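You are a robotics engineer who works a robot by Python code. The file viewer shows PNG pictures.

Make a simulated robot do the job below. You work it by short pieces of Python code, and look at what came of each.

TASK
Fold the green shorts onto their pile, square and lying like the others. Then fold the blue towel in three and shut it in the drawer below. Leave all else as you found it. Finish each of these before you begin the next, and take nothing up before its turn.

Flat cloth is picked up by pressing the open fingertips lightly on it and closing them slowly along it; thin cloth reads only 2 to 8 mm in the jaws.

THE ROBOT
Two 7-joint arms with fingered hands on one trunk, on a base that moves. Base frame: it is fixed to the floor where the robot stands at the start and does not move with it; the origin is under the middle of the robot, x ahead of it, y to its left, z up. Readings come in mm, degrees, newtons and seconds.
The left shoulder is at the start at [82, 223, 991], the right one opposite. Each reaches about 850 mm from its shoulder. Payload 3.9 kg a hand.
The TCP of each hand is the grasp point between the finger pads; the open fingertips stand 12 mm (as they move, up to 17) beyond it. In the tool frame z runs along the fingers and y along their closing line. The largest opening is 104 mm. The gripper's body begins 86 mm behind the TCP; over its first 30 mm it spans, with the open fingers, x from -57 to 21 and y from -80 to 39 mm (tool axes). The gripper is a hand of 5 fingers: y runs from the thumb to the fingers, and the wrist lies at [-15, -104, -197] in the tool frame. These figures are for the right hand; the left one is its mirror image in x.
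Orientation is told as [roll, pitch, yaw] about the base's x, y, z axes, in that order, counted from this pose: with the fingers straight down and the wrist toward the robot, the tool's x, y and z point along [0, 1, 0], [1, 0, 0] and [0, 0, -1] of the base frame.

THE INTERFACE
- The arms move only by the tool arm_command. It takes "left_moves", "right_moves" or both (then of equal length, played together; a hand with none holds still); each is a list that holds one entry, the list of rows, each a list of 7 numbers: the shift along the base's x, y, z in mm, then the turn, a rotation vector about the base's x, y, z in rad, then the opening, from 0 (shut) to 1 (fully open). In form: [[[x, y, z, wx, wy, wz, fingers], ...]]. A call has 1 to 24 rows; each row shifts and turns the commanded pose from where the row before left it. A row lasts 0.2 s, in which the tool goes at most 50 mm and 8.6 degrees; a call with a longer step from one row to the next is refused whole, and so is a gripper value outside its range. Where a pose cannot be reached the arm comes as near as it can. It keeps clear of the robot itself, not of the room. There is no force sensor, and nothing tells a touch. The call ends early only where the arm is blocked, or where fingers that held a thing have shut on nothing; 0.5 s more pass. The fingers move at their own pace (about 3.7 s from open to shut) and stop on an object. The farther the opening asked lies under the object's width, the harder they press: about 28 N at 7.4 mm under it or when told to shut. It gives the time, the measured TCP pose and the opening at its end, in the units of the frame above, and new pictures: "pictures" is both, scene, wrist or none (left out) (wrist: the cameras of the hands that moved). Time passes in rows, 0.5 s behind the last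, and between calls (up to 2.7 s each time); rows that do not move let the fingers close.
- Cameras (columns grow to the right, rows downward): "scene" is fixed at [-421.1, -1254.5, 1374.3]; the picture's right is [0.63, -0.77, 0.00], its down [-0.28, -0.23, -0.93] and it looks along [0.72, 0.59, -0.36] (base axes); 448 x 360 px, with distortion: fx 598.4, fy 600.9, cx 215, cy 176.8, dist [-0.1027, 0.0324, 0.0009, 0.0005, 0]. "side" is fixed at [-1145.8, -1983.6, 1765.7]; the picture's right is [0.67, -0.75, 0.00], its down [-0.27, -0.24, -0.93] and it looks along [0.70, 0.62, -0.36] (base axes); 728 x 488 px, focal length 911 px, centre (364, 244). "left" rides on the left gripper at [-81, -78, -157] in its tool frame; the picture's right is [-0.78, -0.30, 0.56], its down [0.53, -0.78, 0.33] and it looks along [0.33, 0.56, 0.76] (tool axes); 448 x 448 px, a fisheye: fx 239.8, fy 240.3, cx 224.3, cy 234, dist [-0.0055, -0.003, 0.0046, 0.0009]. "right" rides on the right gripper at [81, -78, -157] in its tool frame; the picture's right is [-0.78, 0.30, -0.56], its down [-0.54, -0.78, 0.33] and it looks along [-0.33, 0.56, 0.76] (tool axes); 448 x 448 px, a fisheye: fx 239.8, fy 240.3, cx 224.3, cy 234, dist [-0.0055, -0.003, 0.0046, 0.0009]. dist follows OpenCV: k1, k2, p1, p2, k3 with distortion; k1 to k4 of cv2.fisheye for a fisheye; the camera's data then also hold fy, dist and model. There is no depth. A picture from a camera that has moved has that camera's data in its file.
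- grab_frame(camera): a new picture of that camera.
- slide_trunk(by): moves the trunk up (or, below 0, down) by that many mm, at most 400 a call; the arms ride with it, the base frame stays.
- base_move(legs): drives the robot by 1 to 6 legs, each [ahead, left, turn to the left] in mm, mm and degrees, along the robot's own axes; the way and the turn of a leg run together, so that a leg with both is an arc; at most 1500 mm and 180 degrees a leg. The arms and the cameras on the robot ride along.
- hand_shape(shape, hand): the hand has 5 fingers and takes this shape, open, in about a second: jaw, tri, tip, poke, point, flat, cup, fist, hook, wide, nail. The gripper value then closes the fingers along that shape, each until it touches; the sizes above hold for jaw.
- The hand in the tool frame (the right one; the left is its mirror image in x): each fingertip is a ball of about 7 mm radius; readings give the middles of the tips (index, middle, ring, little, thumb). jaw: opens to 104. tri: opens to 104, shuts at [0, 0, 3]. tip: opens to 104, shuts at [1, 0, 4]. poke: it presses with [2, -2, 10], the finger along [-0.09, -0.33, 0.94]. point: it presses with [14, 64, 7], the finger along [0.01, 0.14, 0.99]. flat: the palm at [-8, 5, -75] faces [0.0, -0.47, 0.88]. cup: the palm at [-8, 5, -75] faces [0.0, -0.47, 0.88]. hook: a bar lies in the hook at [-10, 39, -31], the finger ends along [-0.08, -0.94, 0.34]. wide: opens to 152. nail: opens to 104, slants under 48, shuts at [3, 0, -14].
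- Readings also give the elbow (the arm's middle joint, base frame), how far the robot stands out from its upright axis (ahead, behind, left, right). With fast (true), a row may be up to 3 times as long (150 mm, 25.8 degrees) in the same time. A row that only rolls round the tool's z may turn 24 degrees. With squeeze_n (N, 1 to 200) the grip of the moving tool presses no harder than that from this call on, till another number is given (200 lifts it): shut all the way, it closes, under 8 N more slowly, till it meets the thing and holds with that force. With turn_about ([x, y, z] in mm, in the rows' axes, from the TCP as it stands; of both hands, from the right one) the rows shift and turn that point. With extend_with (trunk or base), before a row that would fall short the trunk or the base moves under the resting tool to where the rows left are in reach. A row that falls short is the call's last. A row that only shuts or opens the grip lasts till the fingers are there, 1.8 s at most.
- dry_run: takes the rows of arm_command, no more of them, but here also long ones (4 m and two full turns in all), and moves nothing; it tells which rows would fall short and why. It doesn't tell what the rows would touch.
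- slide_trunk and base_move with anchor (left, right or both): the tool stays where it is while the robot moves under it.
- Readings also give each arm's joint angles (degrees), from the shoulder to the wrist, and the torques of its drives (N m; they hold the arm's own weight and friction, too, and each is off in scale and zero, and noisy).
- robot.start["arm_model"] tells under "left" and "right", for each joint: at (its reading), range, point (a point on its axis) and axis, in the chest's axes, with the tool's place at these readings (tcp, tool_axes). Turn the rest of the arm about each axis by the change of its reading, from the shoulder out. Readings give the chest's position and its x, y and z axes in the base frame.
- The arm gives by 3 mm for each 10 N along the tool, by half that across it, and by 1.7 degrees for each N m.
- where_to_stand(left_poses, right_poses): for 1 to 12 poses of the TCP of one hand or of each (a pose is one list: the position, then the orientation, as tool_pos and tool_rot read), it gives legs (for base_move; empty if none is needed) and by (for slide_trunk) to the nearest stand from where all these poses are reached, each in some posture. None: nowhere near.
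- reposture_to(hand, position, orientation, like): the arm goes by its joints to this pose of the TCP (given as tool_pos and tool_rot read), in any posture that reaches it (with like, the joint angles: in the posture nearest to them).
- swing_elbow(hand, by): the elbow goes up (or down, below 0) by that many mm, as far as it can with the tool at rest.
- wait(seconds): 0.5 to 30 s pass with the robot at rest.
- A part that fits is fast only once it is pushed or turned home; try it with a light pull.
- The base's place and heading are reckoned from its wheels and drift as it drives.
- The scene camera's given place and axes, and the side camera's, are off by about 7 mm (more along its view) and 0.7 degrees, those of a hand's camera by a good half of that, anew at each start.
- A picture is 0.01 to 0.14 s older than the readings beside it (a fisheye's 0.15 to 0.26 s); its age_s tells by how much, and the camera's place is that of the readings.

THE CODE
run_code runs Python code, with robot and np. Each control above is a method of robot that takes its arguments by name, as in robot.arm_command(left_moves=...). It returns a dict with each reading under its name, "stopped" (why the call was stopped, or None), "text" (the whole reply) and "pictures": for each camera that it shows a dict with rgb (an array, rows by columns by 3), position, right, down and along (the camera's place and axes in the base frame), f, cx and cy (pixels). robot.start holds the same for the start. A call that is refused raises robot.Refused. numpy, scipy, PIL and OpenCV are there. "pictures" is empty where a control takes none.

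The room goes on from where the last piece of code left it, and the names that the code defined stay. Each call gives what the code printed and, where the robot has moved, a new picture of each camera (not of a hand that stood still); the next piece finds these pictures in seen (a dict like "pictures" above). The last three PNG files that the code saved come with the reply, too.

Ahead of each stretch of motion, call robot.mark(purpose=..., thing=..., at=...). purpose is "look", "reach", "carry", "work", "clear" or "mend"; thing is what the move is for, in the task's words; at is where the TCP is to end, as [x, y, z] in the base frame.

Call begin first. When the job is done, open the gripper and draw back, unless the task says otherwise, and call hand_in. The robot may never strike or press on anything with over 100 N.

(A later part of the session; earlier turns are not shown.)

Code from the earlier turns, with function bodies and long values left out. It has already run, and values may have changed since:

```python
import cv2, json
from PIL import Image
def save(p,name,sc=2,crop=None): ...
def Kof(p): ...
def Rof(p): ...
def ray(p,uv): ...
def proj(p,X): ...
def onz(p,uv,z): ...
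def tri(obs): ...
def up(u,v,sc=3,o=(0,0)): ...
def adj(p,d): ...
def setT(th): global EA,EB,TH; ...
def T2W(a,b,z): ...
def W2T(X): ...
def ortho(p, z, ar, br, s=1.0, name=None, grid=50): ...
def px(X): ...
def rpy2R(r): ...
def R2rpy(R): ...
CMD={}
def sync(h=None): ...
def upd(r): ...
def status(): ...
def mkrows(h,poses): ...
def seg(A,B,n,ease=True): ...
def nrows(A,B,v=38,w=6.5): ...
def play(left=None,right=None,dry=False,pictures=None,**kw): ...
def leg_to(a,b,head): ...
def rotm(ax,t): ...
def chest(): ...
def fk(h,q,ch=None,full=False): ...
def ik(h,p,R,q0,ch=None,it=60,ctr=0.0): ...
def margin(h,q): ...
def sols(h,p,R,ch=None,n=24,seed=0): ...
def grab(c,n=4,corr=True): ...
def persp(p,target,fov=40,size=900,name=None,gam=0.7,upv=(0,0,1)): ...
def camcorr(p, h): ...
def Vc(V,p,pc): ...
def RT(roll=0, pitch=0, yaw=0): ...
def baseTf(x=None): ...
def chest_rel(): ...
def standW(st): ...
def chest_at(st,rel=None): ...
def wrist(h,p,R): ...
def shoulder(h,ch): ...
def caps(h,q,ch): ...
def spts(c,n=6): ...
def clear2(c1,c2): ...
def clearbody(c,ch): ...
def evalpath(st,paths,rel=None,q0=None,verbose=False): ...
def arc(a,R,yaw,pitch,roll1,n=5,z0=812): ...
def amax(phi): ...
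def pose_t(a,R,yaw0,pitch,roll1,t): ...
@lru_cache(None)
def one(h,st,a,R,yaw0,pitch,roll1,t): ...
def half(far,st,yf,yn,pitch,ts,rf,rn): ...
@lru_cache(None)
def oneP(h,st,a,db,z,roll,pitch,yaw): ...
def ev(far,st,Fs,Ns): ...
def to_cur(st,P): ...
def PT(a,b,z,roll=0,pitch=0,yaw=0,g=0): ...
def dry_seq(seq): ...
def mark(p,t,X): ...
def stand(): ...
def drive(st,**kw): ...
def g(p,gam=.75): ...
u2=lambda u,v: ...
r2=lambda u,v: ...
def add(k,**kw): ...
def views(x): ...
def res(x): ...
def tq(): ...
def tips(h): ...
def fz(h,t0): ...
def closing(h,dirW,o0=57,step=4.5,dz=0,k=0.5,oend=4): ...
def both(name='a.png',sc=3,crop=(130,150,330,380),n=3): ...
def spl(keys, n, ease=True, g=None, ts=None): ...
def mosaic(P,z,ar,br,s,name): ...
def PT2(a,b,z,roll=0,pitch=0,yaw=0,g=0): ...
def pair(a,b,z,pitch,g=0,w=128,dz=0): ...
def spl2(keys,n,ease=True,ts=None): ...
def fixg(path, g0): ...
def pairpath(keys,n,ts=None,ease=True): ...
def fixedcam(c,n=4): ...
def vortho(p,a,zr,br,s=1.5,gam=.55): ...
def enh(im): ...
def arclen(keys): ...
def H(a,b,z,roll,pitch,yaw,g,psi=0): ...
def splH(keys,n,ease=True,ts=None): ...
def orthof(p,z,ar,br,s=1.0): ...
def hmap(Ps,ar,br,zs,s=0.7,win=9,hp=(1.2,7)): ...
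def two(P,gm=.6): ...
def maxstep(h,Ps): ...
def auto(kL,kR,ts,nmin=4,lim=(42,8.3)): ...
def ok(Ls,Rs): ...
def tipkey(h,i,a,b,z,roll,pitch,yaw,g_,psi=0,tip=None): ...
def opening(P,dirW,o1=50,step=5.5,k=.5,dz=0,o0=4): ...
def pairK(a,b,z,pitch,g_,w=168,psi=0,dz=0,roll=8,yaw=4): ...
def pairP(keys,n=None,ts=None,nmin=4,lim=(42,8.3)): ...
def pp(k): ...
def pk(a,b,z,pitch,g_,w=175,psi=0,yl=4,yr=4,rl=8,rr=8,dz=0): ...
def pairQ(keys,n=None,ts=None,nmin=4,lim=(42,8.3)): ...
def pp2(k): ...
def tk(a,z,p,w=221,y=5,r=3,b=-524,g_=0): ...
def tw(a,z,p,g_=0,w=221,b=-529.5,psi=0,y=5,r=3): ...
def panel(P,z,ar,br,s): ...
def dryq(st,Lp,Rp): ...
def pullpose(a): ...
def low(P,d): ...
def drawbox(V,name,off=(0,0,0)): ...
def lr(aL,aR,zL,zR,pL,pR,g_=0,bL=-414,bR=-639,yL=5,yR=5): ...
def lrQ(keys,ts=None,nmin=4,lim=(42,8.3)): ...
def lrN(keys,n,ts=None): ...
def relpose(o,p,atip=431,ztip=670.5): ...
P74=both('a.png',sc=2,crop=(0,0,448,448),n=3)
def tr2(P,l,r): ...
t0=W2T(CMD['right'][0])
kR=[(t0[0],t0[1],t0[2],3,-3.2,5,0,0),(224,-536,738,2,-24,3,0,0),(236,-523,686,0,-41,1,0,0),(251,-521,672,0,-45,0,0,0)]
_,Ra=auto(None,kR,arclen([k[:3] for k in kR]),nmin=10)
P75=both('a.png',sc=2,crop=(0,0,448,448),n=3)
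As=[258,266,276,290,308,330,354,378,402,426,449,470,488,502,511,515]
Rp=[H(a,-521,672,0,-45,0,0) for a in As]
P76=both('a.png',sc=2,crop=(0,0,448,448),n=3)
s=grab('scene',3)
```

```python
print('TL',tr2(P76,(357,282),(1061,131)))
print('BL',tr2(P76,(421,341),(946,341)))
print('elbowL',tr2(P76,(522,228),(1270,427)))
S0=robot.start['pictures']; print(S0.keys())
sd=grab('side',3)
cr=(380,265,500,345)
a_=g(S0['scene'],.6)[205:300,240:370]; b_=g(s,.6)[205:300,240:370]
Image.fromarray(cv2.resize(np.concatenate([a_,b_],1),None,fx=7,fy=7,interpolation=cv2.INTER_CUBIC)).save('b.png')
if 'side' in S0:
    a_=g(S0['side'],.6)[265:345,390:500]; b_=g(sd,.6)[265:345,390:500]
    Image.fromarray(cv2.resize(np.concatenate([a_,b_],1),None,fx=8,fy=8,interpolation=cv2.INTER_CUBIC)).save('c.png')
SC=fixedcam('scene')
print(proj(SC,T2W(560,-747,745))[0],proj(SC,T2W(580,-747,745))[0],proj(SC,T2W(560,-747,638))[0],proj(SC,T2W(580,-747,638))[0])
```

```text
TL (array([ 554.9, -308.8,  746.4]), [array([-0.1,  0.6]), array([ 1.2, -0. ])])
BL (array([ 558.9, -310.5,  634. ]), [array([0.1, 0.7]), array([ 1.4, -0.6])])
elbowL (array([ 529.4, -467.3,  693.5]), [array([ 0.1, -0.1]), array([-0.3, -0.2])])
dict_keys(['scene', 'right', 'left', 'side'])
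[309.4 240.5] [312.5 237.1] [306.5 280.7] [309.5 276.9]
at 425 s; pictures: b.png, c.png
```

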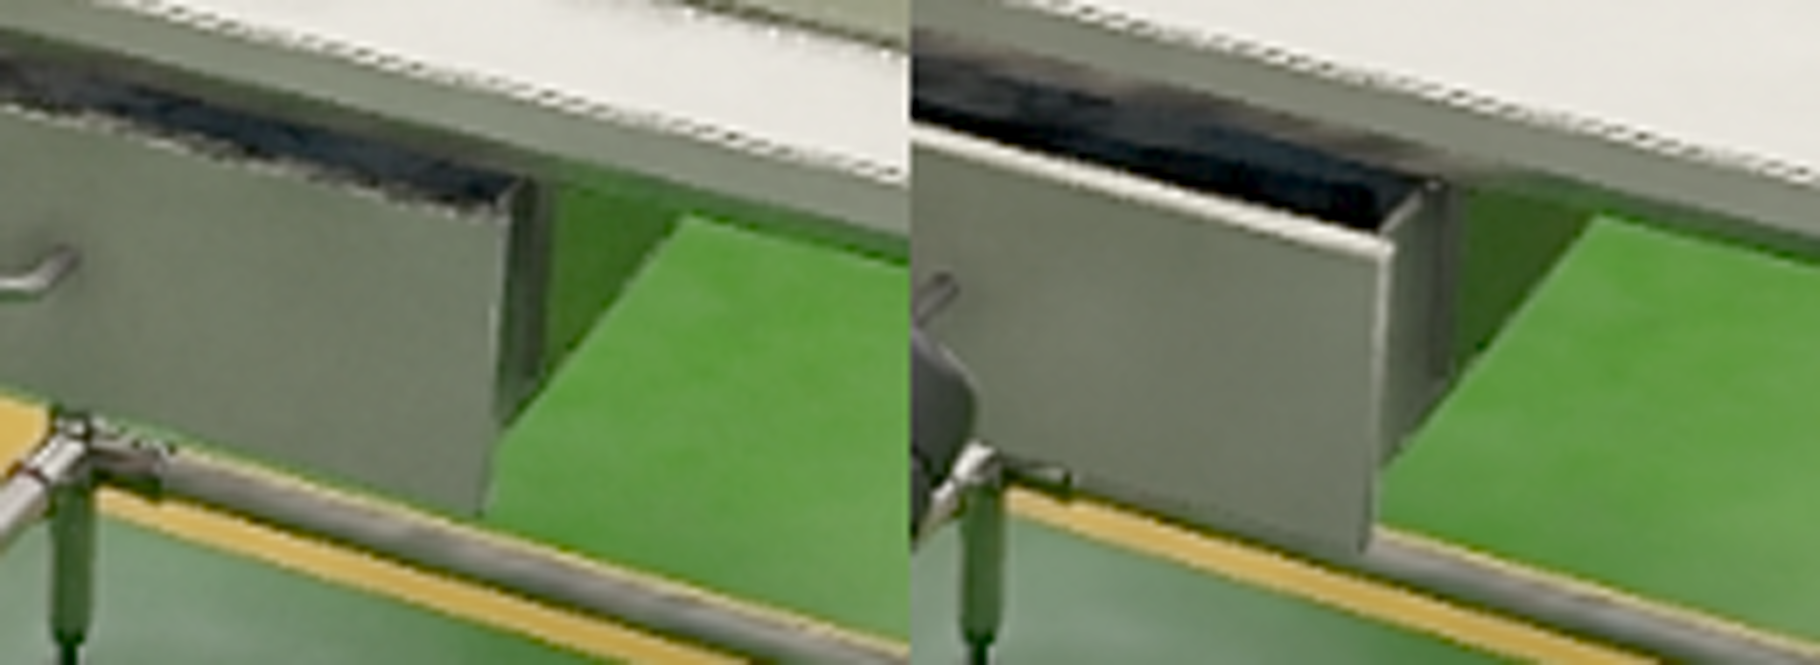

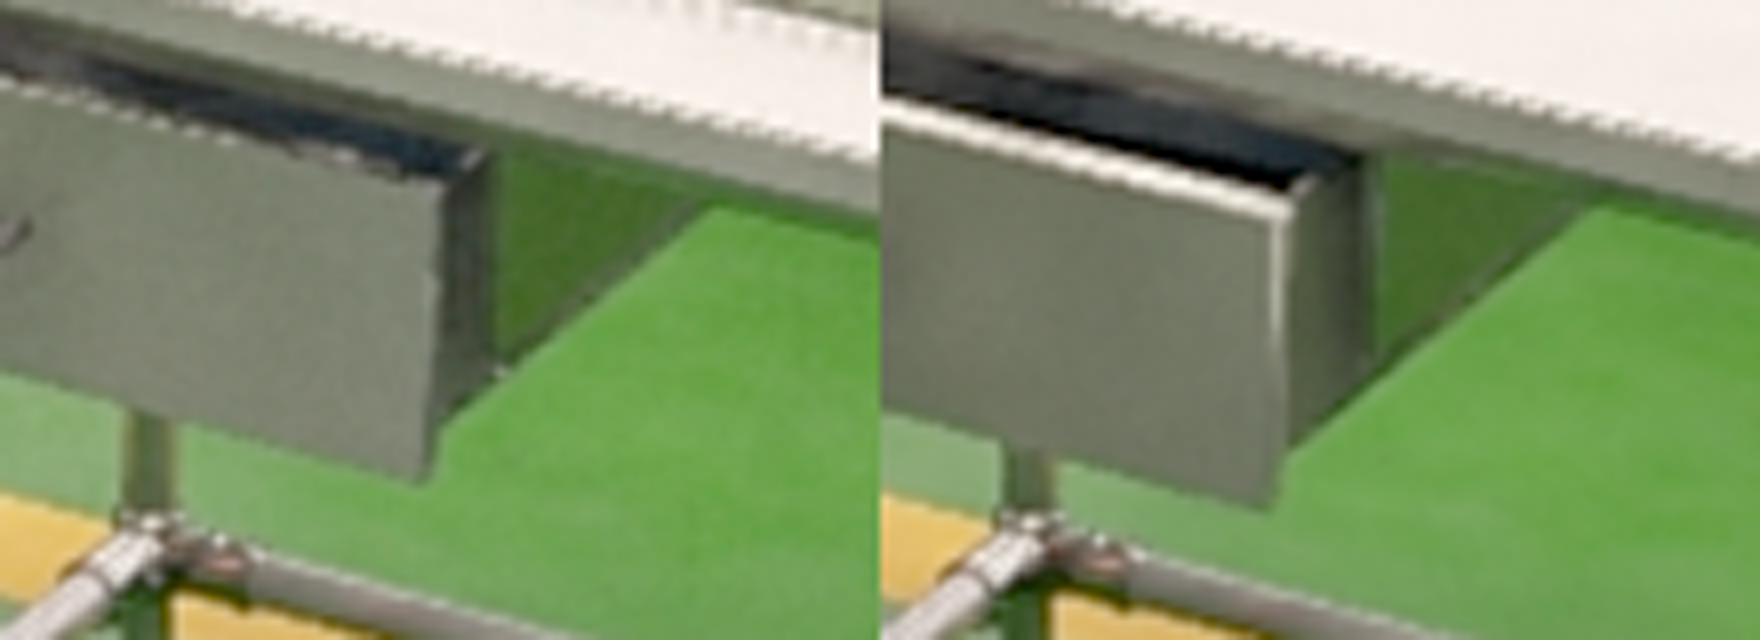

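```python
Rp=[H(a,-521,672,0,-45,0,0) for a in (521,528,534,539,543,546)]
assert ok(None,Rp)
r=play(None,Rp); status()
def cmpshut():
    s=grab('scene',4); sd=grab('side',4)
    a_=g(S0['scene'],.6)[215:295,270:350]; b_=g(s,.6)[215:295,270:350]
    Image.fromarray(cv2.resize(np.concatenate([a_,b_],1),None,fx=11,fy=11,interpolation=cv2.INTER_CUBIC)).save('b.png')
    a_=g(S0['side'],.6)[270:340,410:480]; b_=g(sd,.6)[270:340,410:480]
    Image.fromarray(cv2.resize(np.concatenate([a_,b_],1),None,fx=12,fy=12,interpolation=cv2.INTER_CUBIC)).save('c.png')
    return s,sd
s,sd=cmpshut()
```

```text
left T [ 225.1 -309.1  805.4] cmdT [ 227.1 -309.2  804.7] rot [-2.9, -0.4, 5.0] open 58.7 q [38.1, 46.6, -61.8, 142.6, 18.3, -92.8, 70.5] elb [ 61.9  11.4 925. ]
right T [ 535.7 -518.5  673.6] cmdT [ 546. -521.  672.] rot [-0.1, -45.4, 9.8] open 0.0 q [47.9, 14.9, -83.0, 58.9, -50.3, -51.7, 118.4] elb [ 144.2 -726.1  885. ]
base T [-112.5 -439.1] 9.9 chest [-119.9 -436.8 1121.9] trunk [-237.0, 154.0] t 426.8 stopped None
at 427 s; pictures: scene, right, side, b.png, c.png
```

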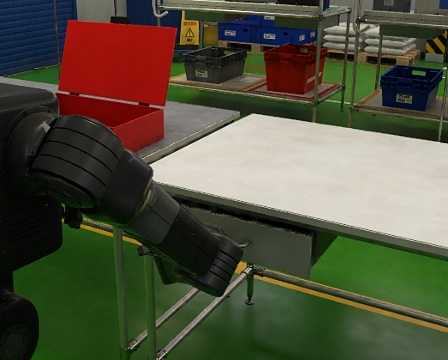

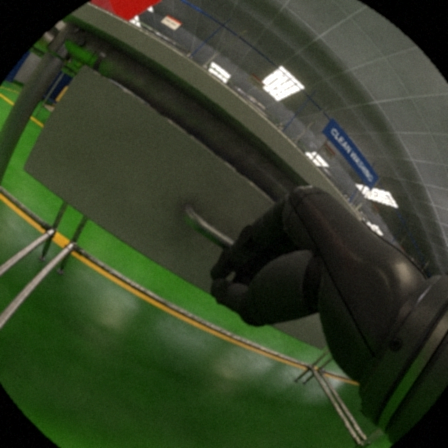

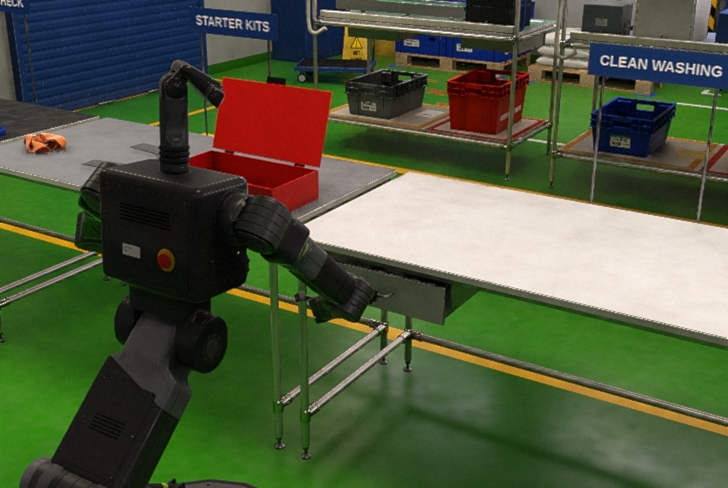

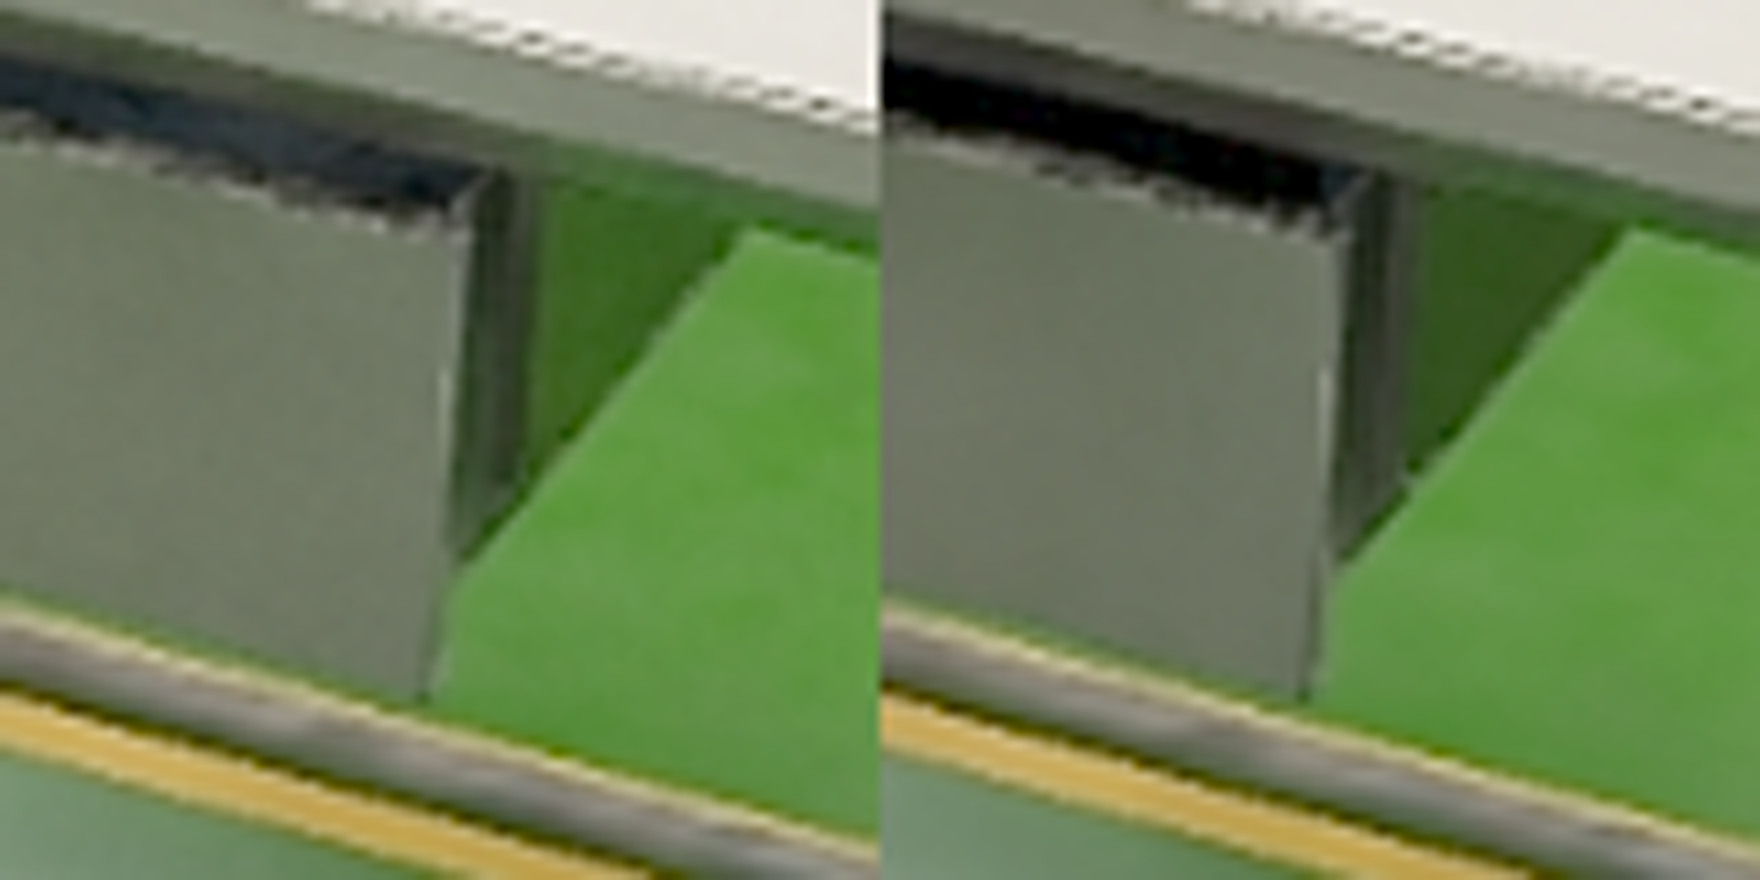

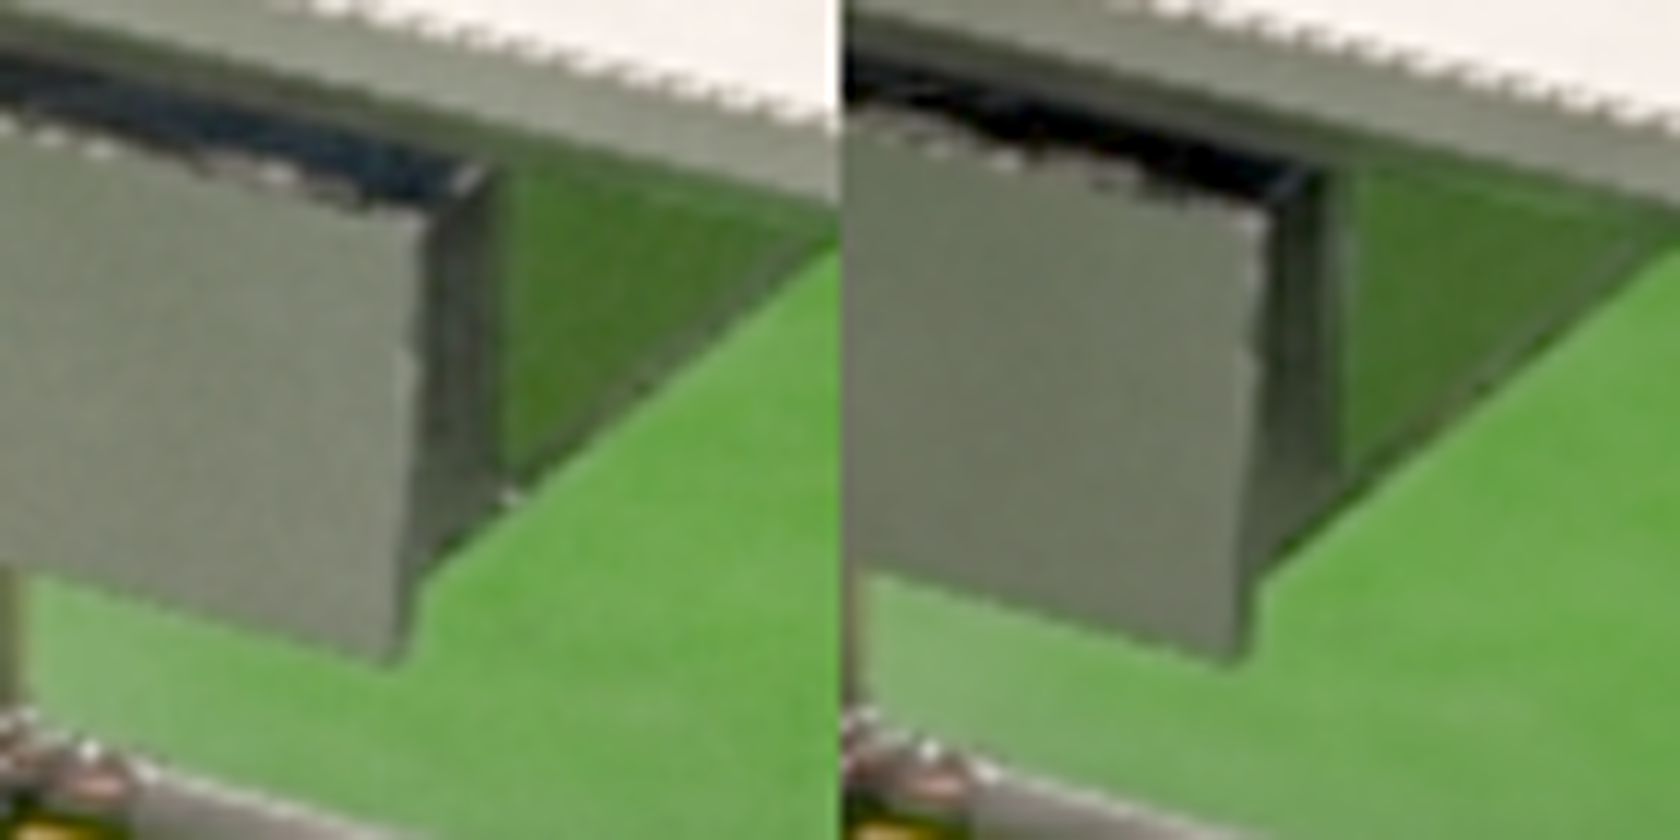

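```python
kR=[(546,-521,672,0,-45,0,0,0),(480,-528,682,0,-43,0,0,0),(400,-555,725,1,-33,2,0,0),(330,-585,780,3,-20,4,0,0)]
_,Rb=auto(None,kR,arclen([k[:3] for k in kR]),nmin=12)
for P in Rb:
    if W2T(P[0])[0]<505: P[2]=0.58
assert ok(None,Rb)
mark('clear','drawer',Rb[-1][0])
r=play(None,Rb); status()
s,sd=cmpshut()
P77=both('a.png',sc=2,crop=(0,0,448,448),n=3)
```

```text
left T [ 227.6 -309.5  804.4] cmdT [ 227.1 -309.2  804.7] rot [-2.9, -0.2, 5.0] open 58.7 q [38.2, 46.6, -61.7, 142.6, 18.3, -92.9, 70.5] elb [ 61.9  11.4 925. ]
right T [ 329.5 -585.4  780.1] cmdT [ 330. -585.  780.] rot [1.4, -20.1, 14.3] open 61.2 q [49.3, 51.7, -81.2, 128.5, -5.5, -71.3, 84.3] elb [  78.  -905.3  965. ]
base T [-112.4 -439.2] 9.9 chest [-116.3 -437.7 1121.6] trunk [-237.0, 154.0] t 429.8 stopped None
at 430 s; pictures: scene, right, side, b.png, c.png, a.png
```

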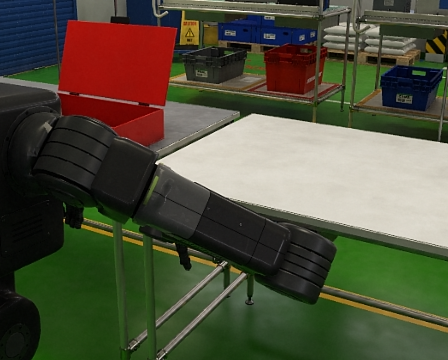

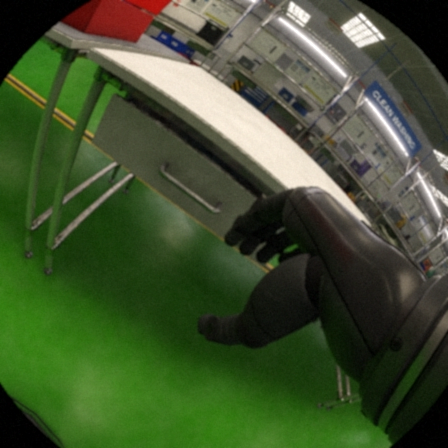

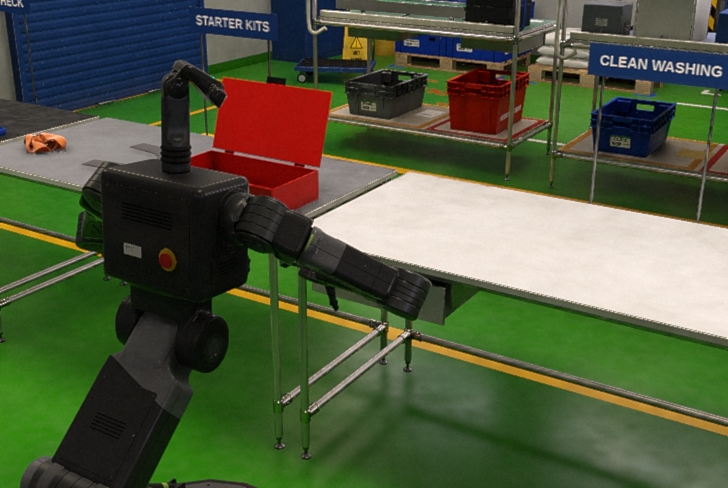

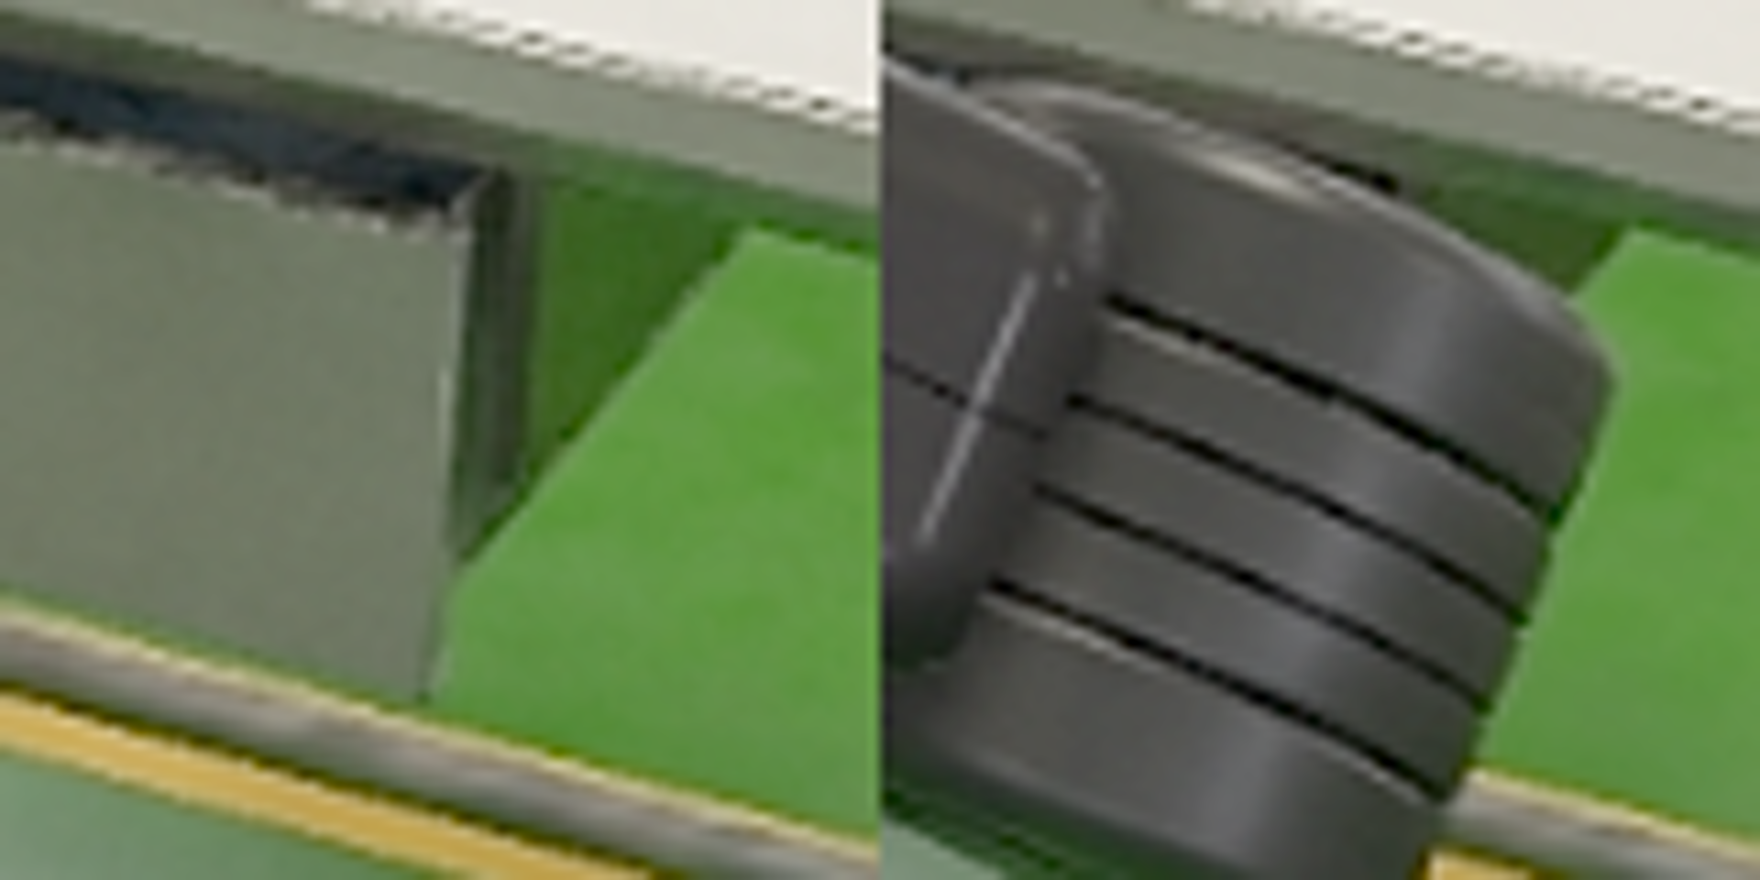

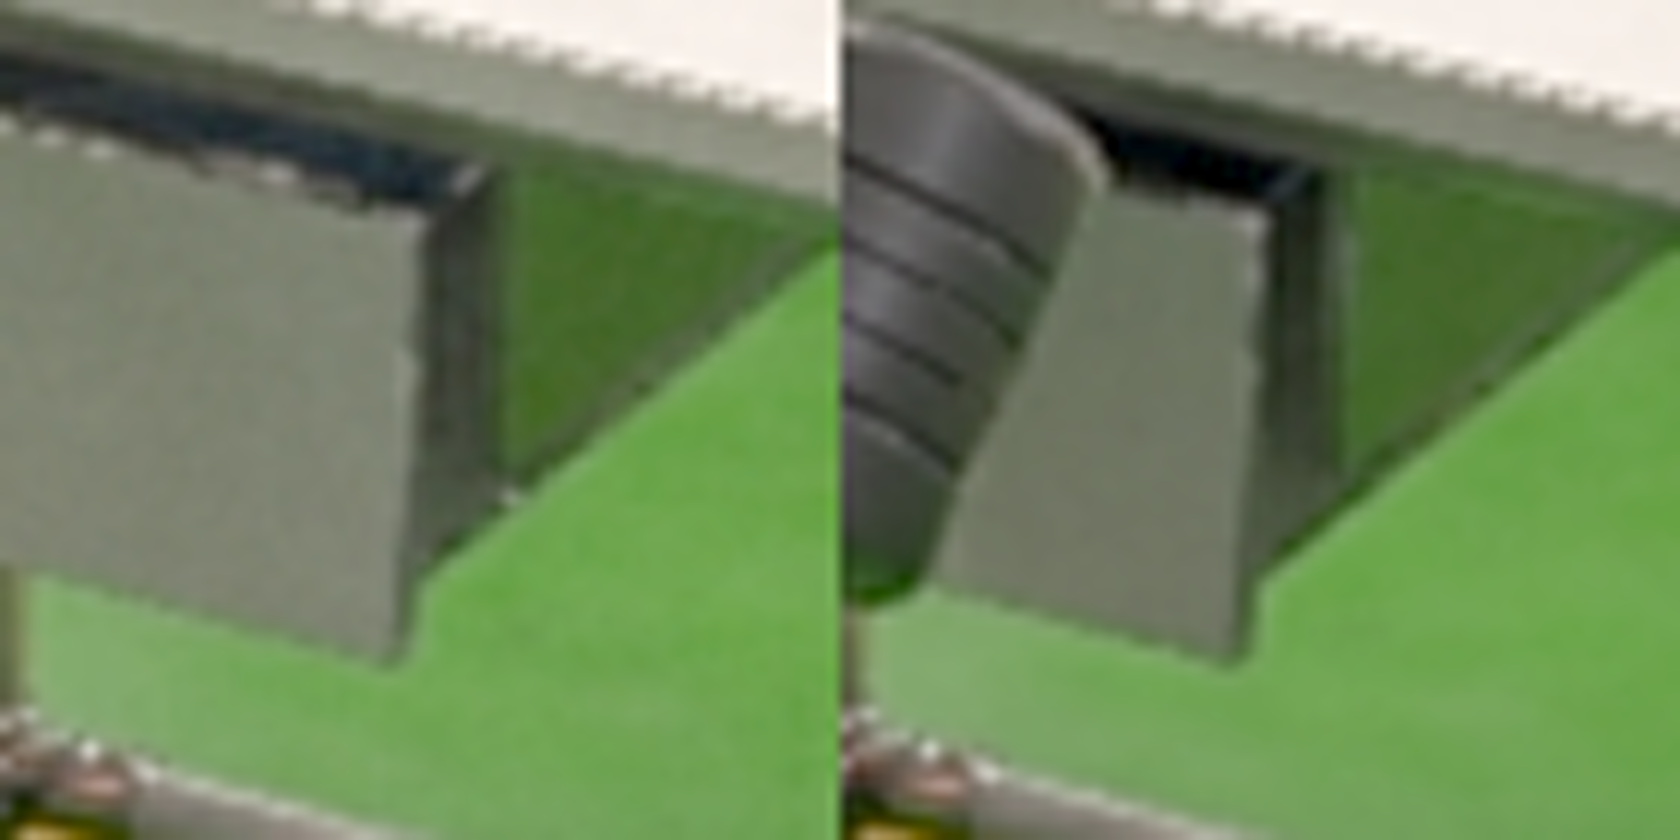

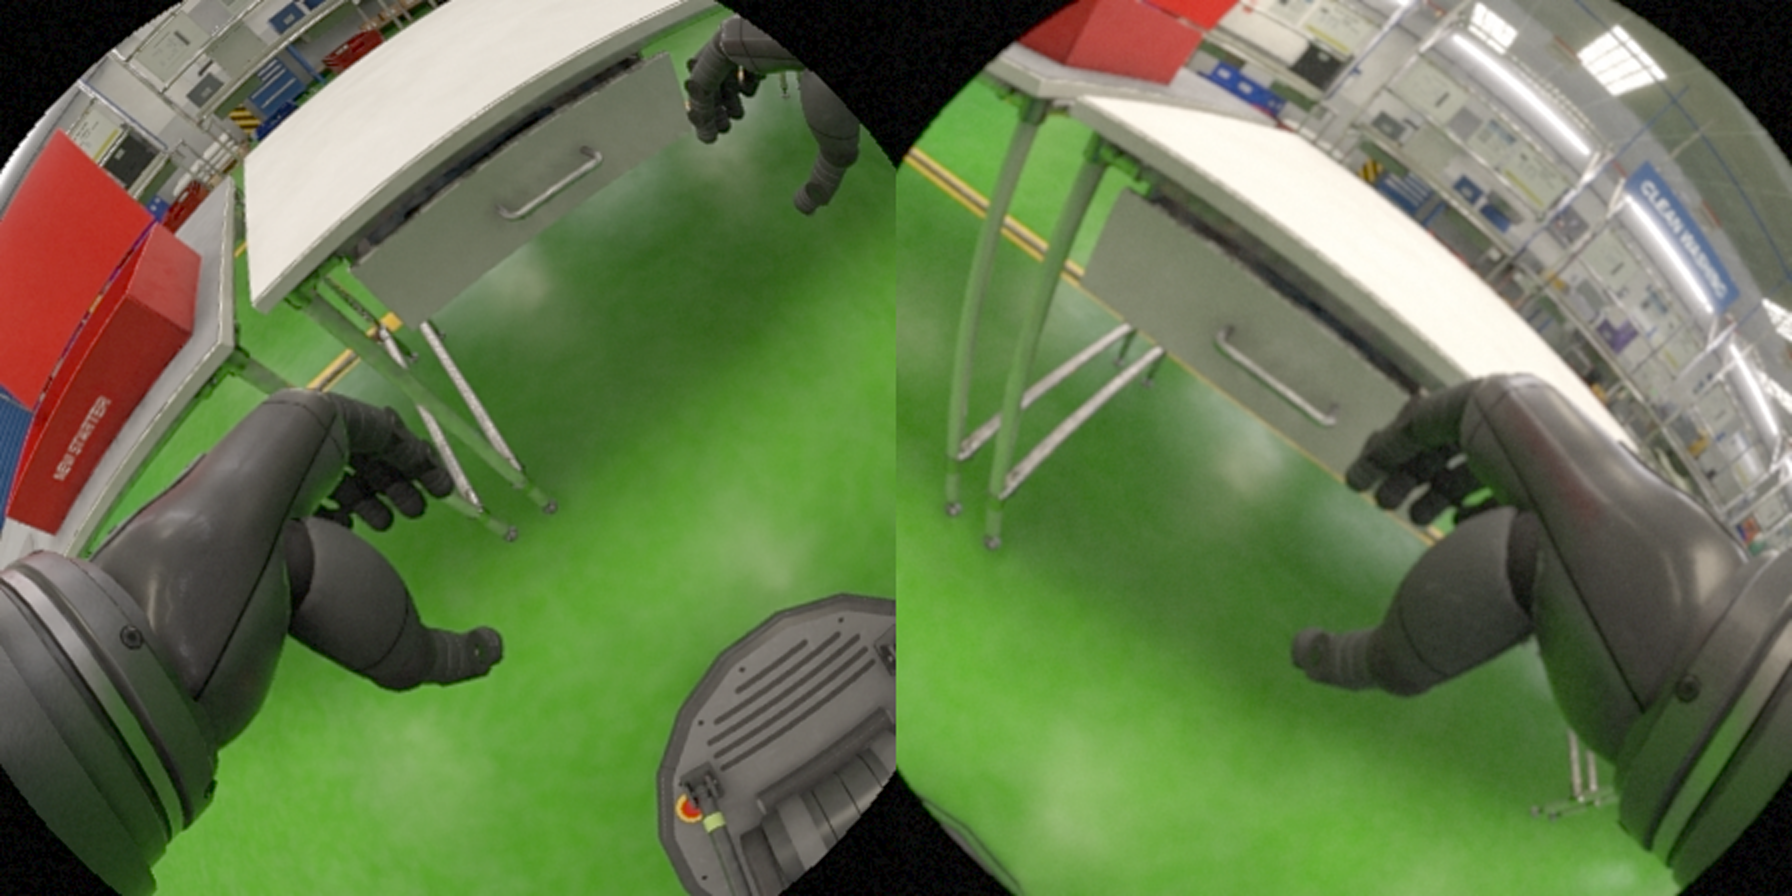

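```python
Image.fromarray(np.concatenate([S0['side']['rgb'],sd['rgb']],1)).save('b.png')
Image.fromarray(cv2.resize(np.concatenate([S0['scene']['rgb'],s['rgb']],1),None,fx=2,fy=2,interpolation=cv2.INTER_CUBIC)).save('c.png')
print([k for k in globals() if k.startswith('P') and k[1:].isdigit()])
```

```text
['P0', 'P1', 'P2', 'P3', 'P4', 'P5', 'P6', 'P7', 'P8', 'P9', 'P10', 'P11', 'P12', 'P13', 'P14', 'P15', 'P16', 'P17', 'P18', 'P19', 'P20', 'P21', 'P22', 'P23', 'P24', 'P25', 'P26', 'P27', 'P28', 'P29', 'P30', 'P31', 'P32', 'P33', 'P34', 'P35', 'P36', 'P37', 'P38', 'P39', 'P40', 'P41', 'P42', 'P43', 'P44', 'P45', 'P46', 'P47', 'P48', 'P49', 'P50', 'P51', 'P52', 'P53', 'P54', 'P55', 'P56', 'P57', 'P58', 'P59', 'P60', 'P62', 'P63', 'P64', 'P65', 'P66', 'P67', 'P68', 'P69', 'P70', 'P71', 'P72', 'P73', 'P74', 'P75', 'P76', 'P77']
at 430 s; pictures: b.png, c.png
```

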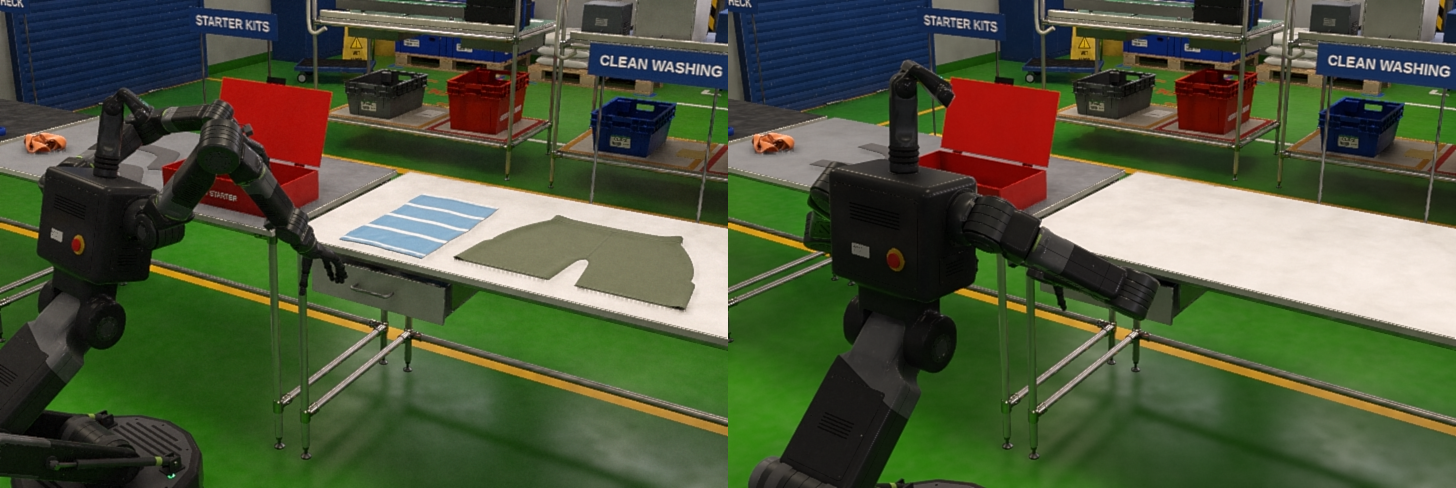

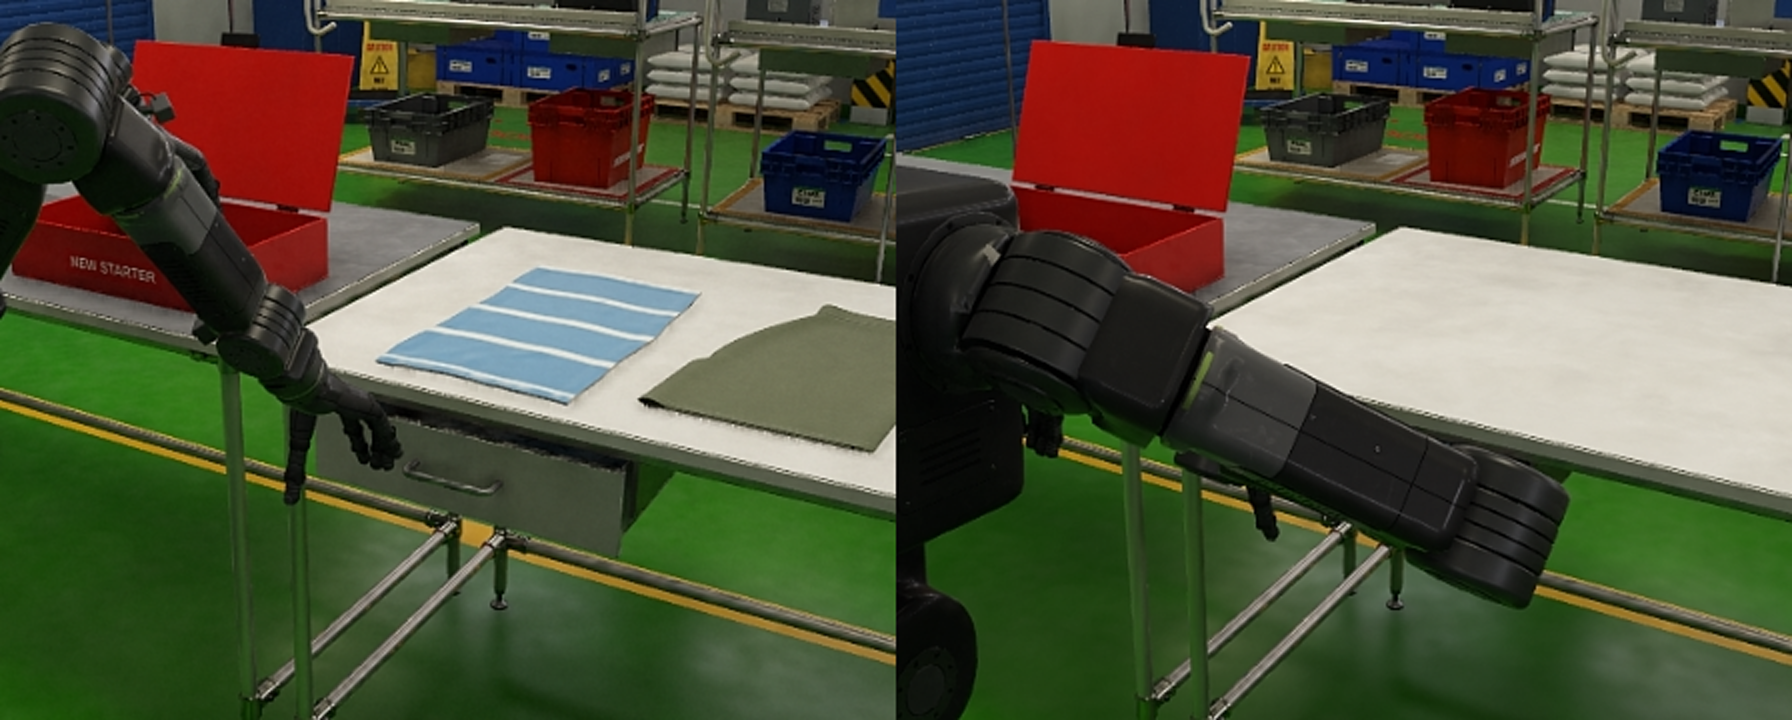

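Request:
hand_in()

```text
Handed in.
```

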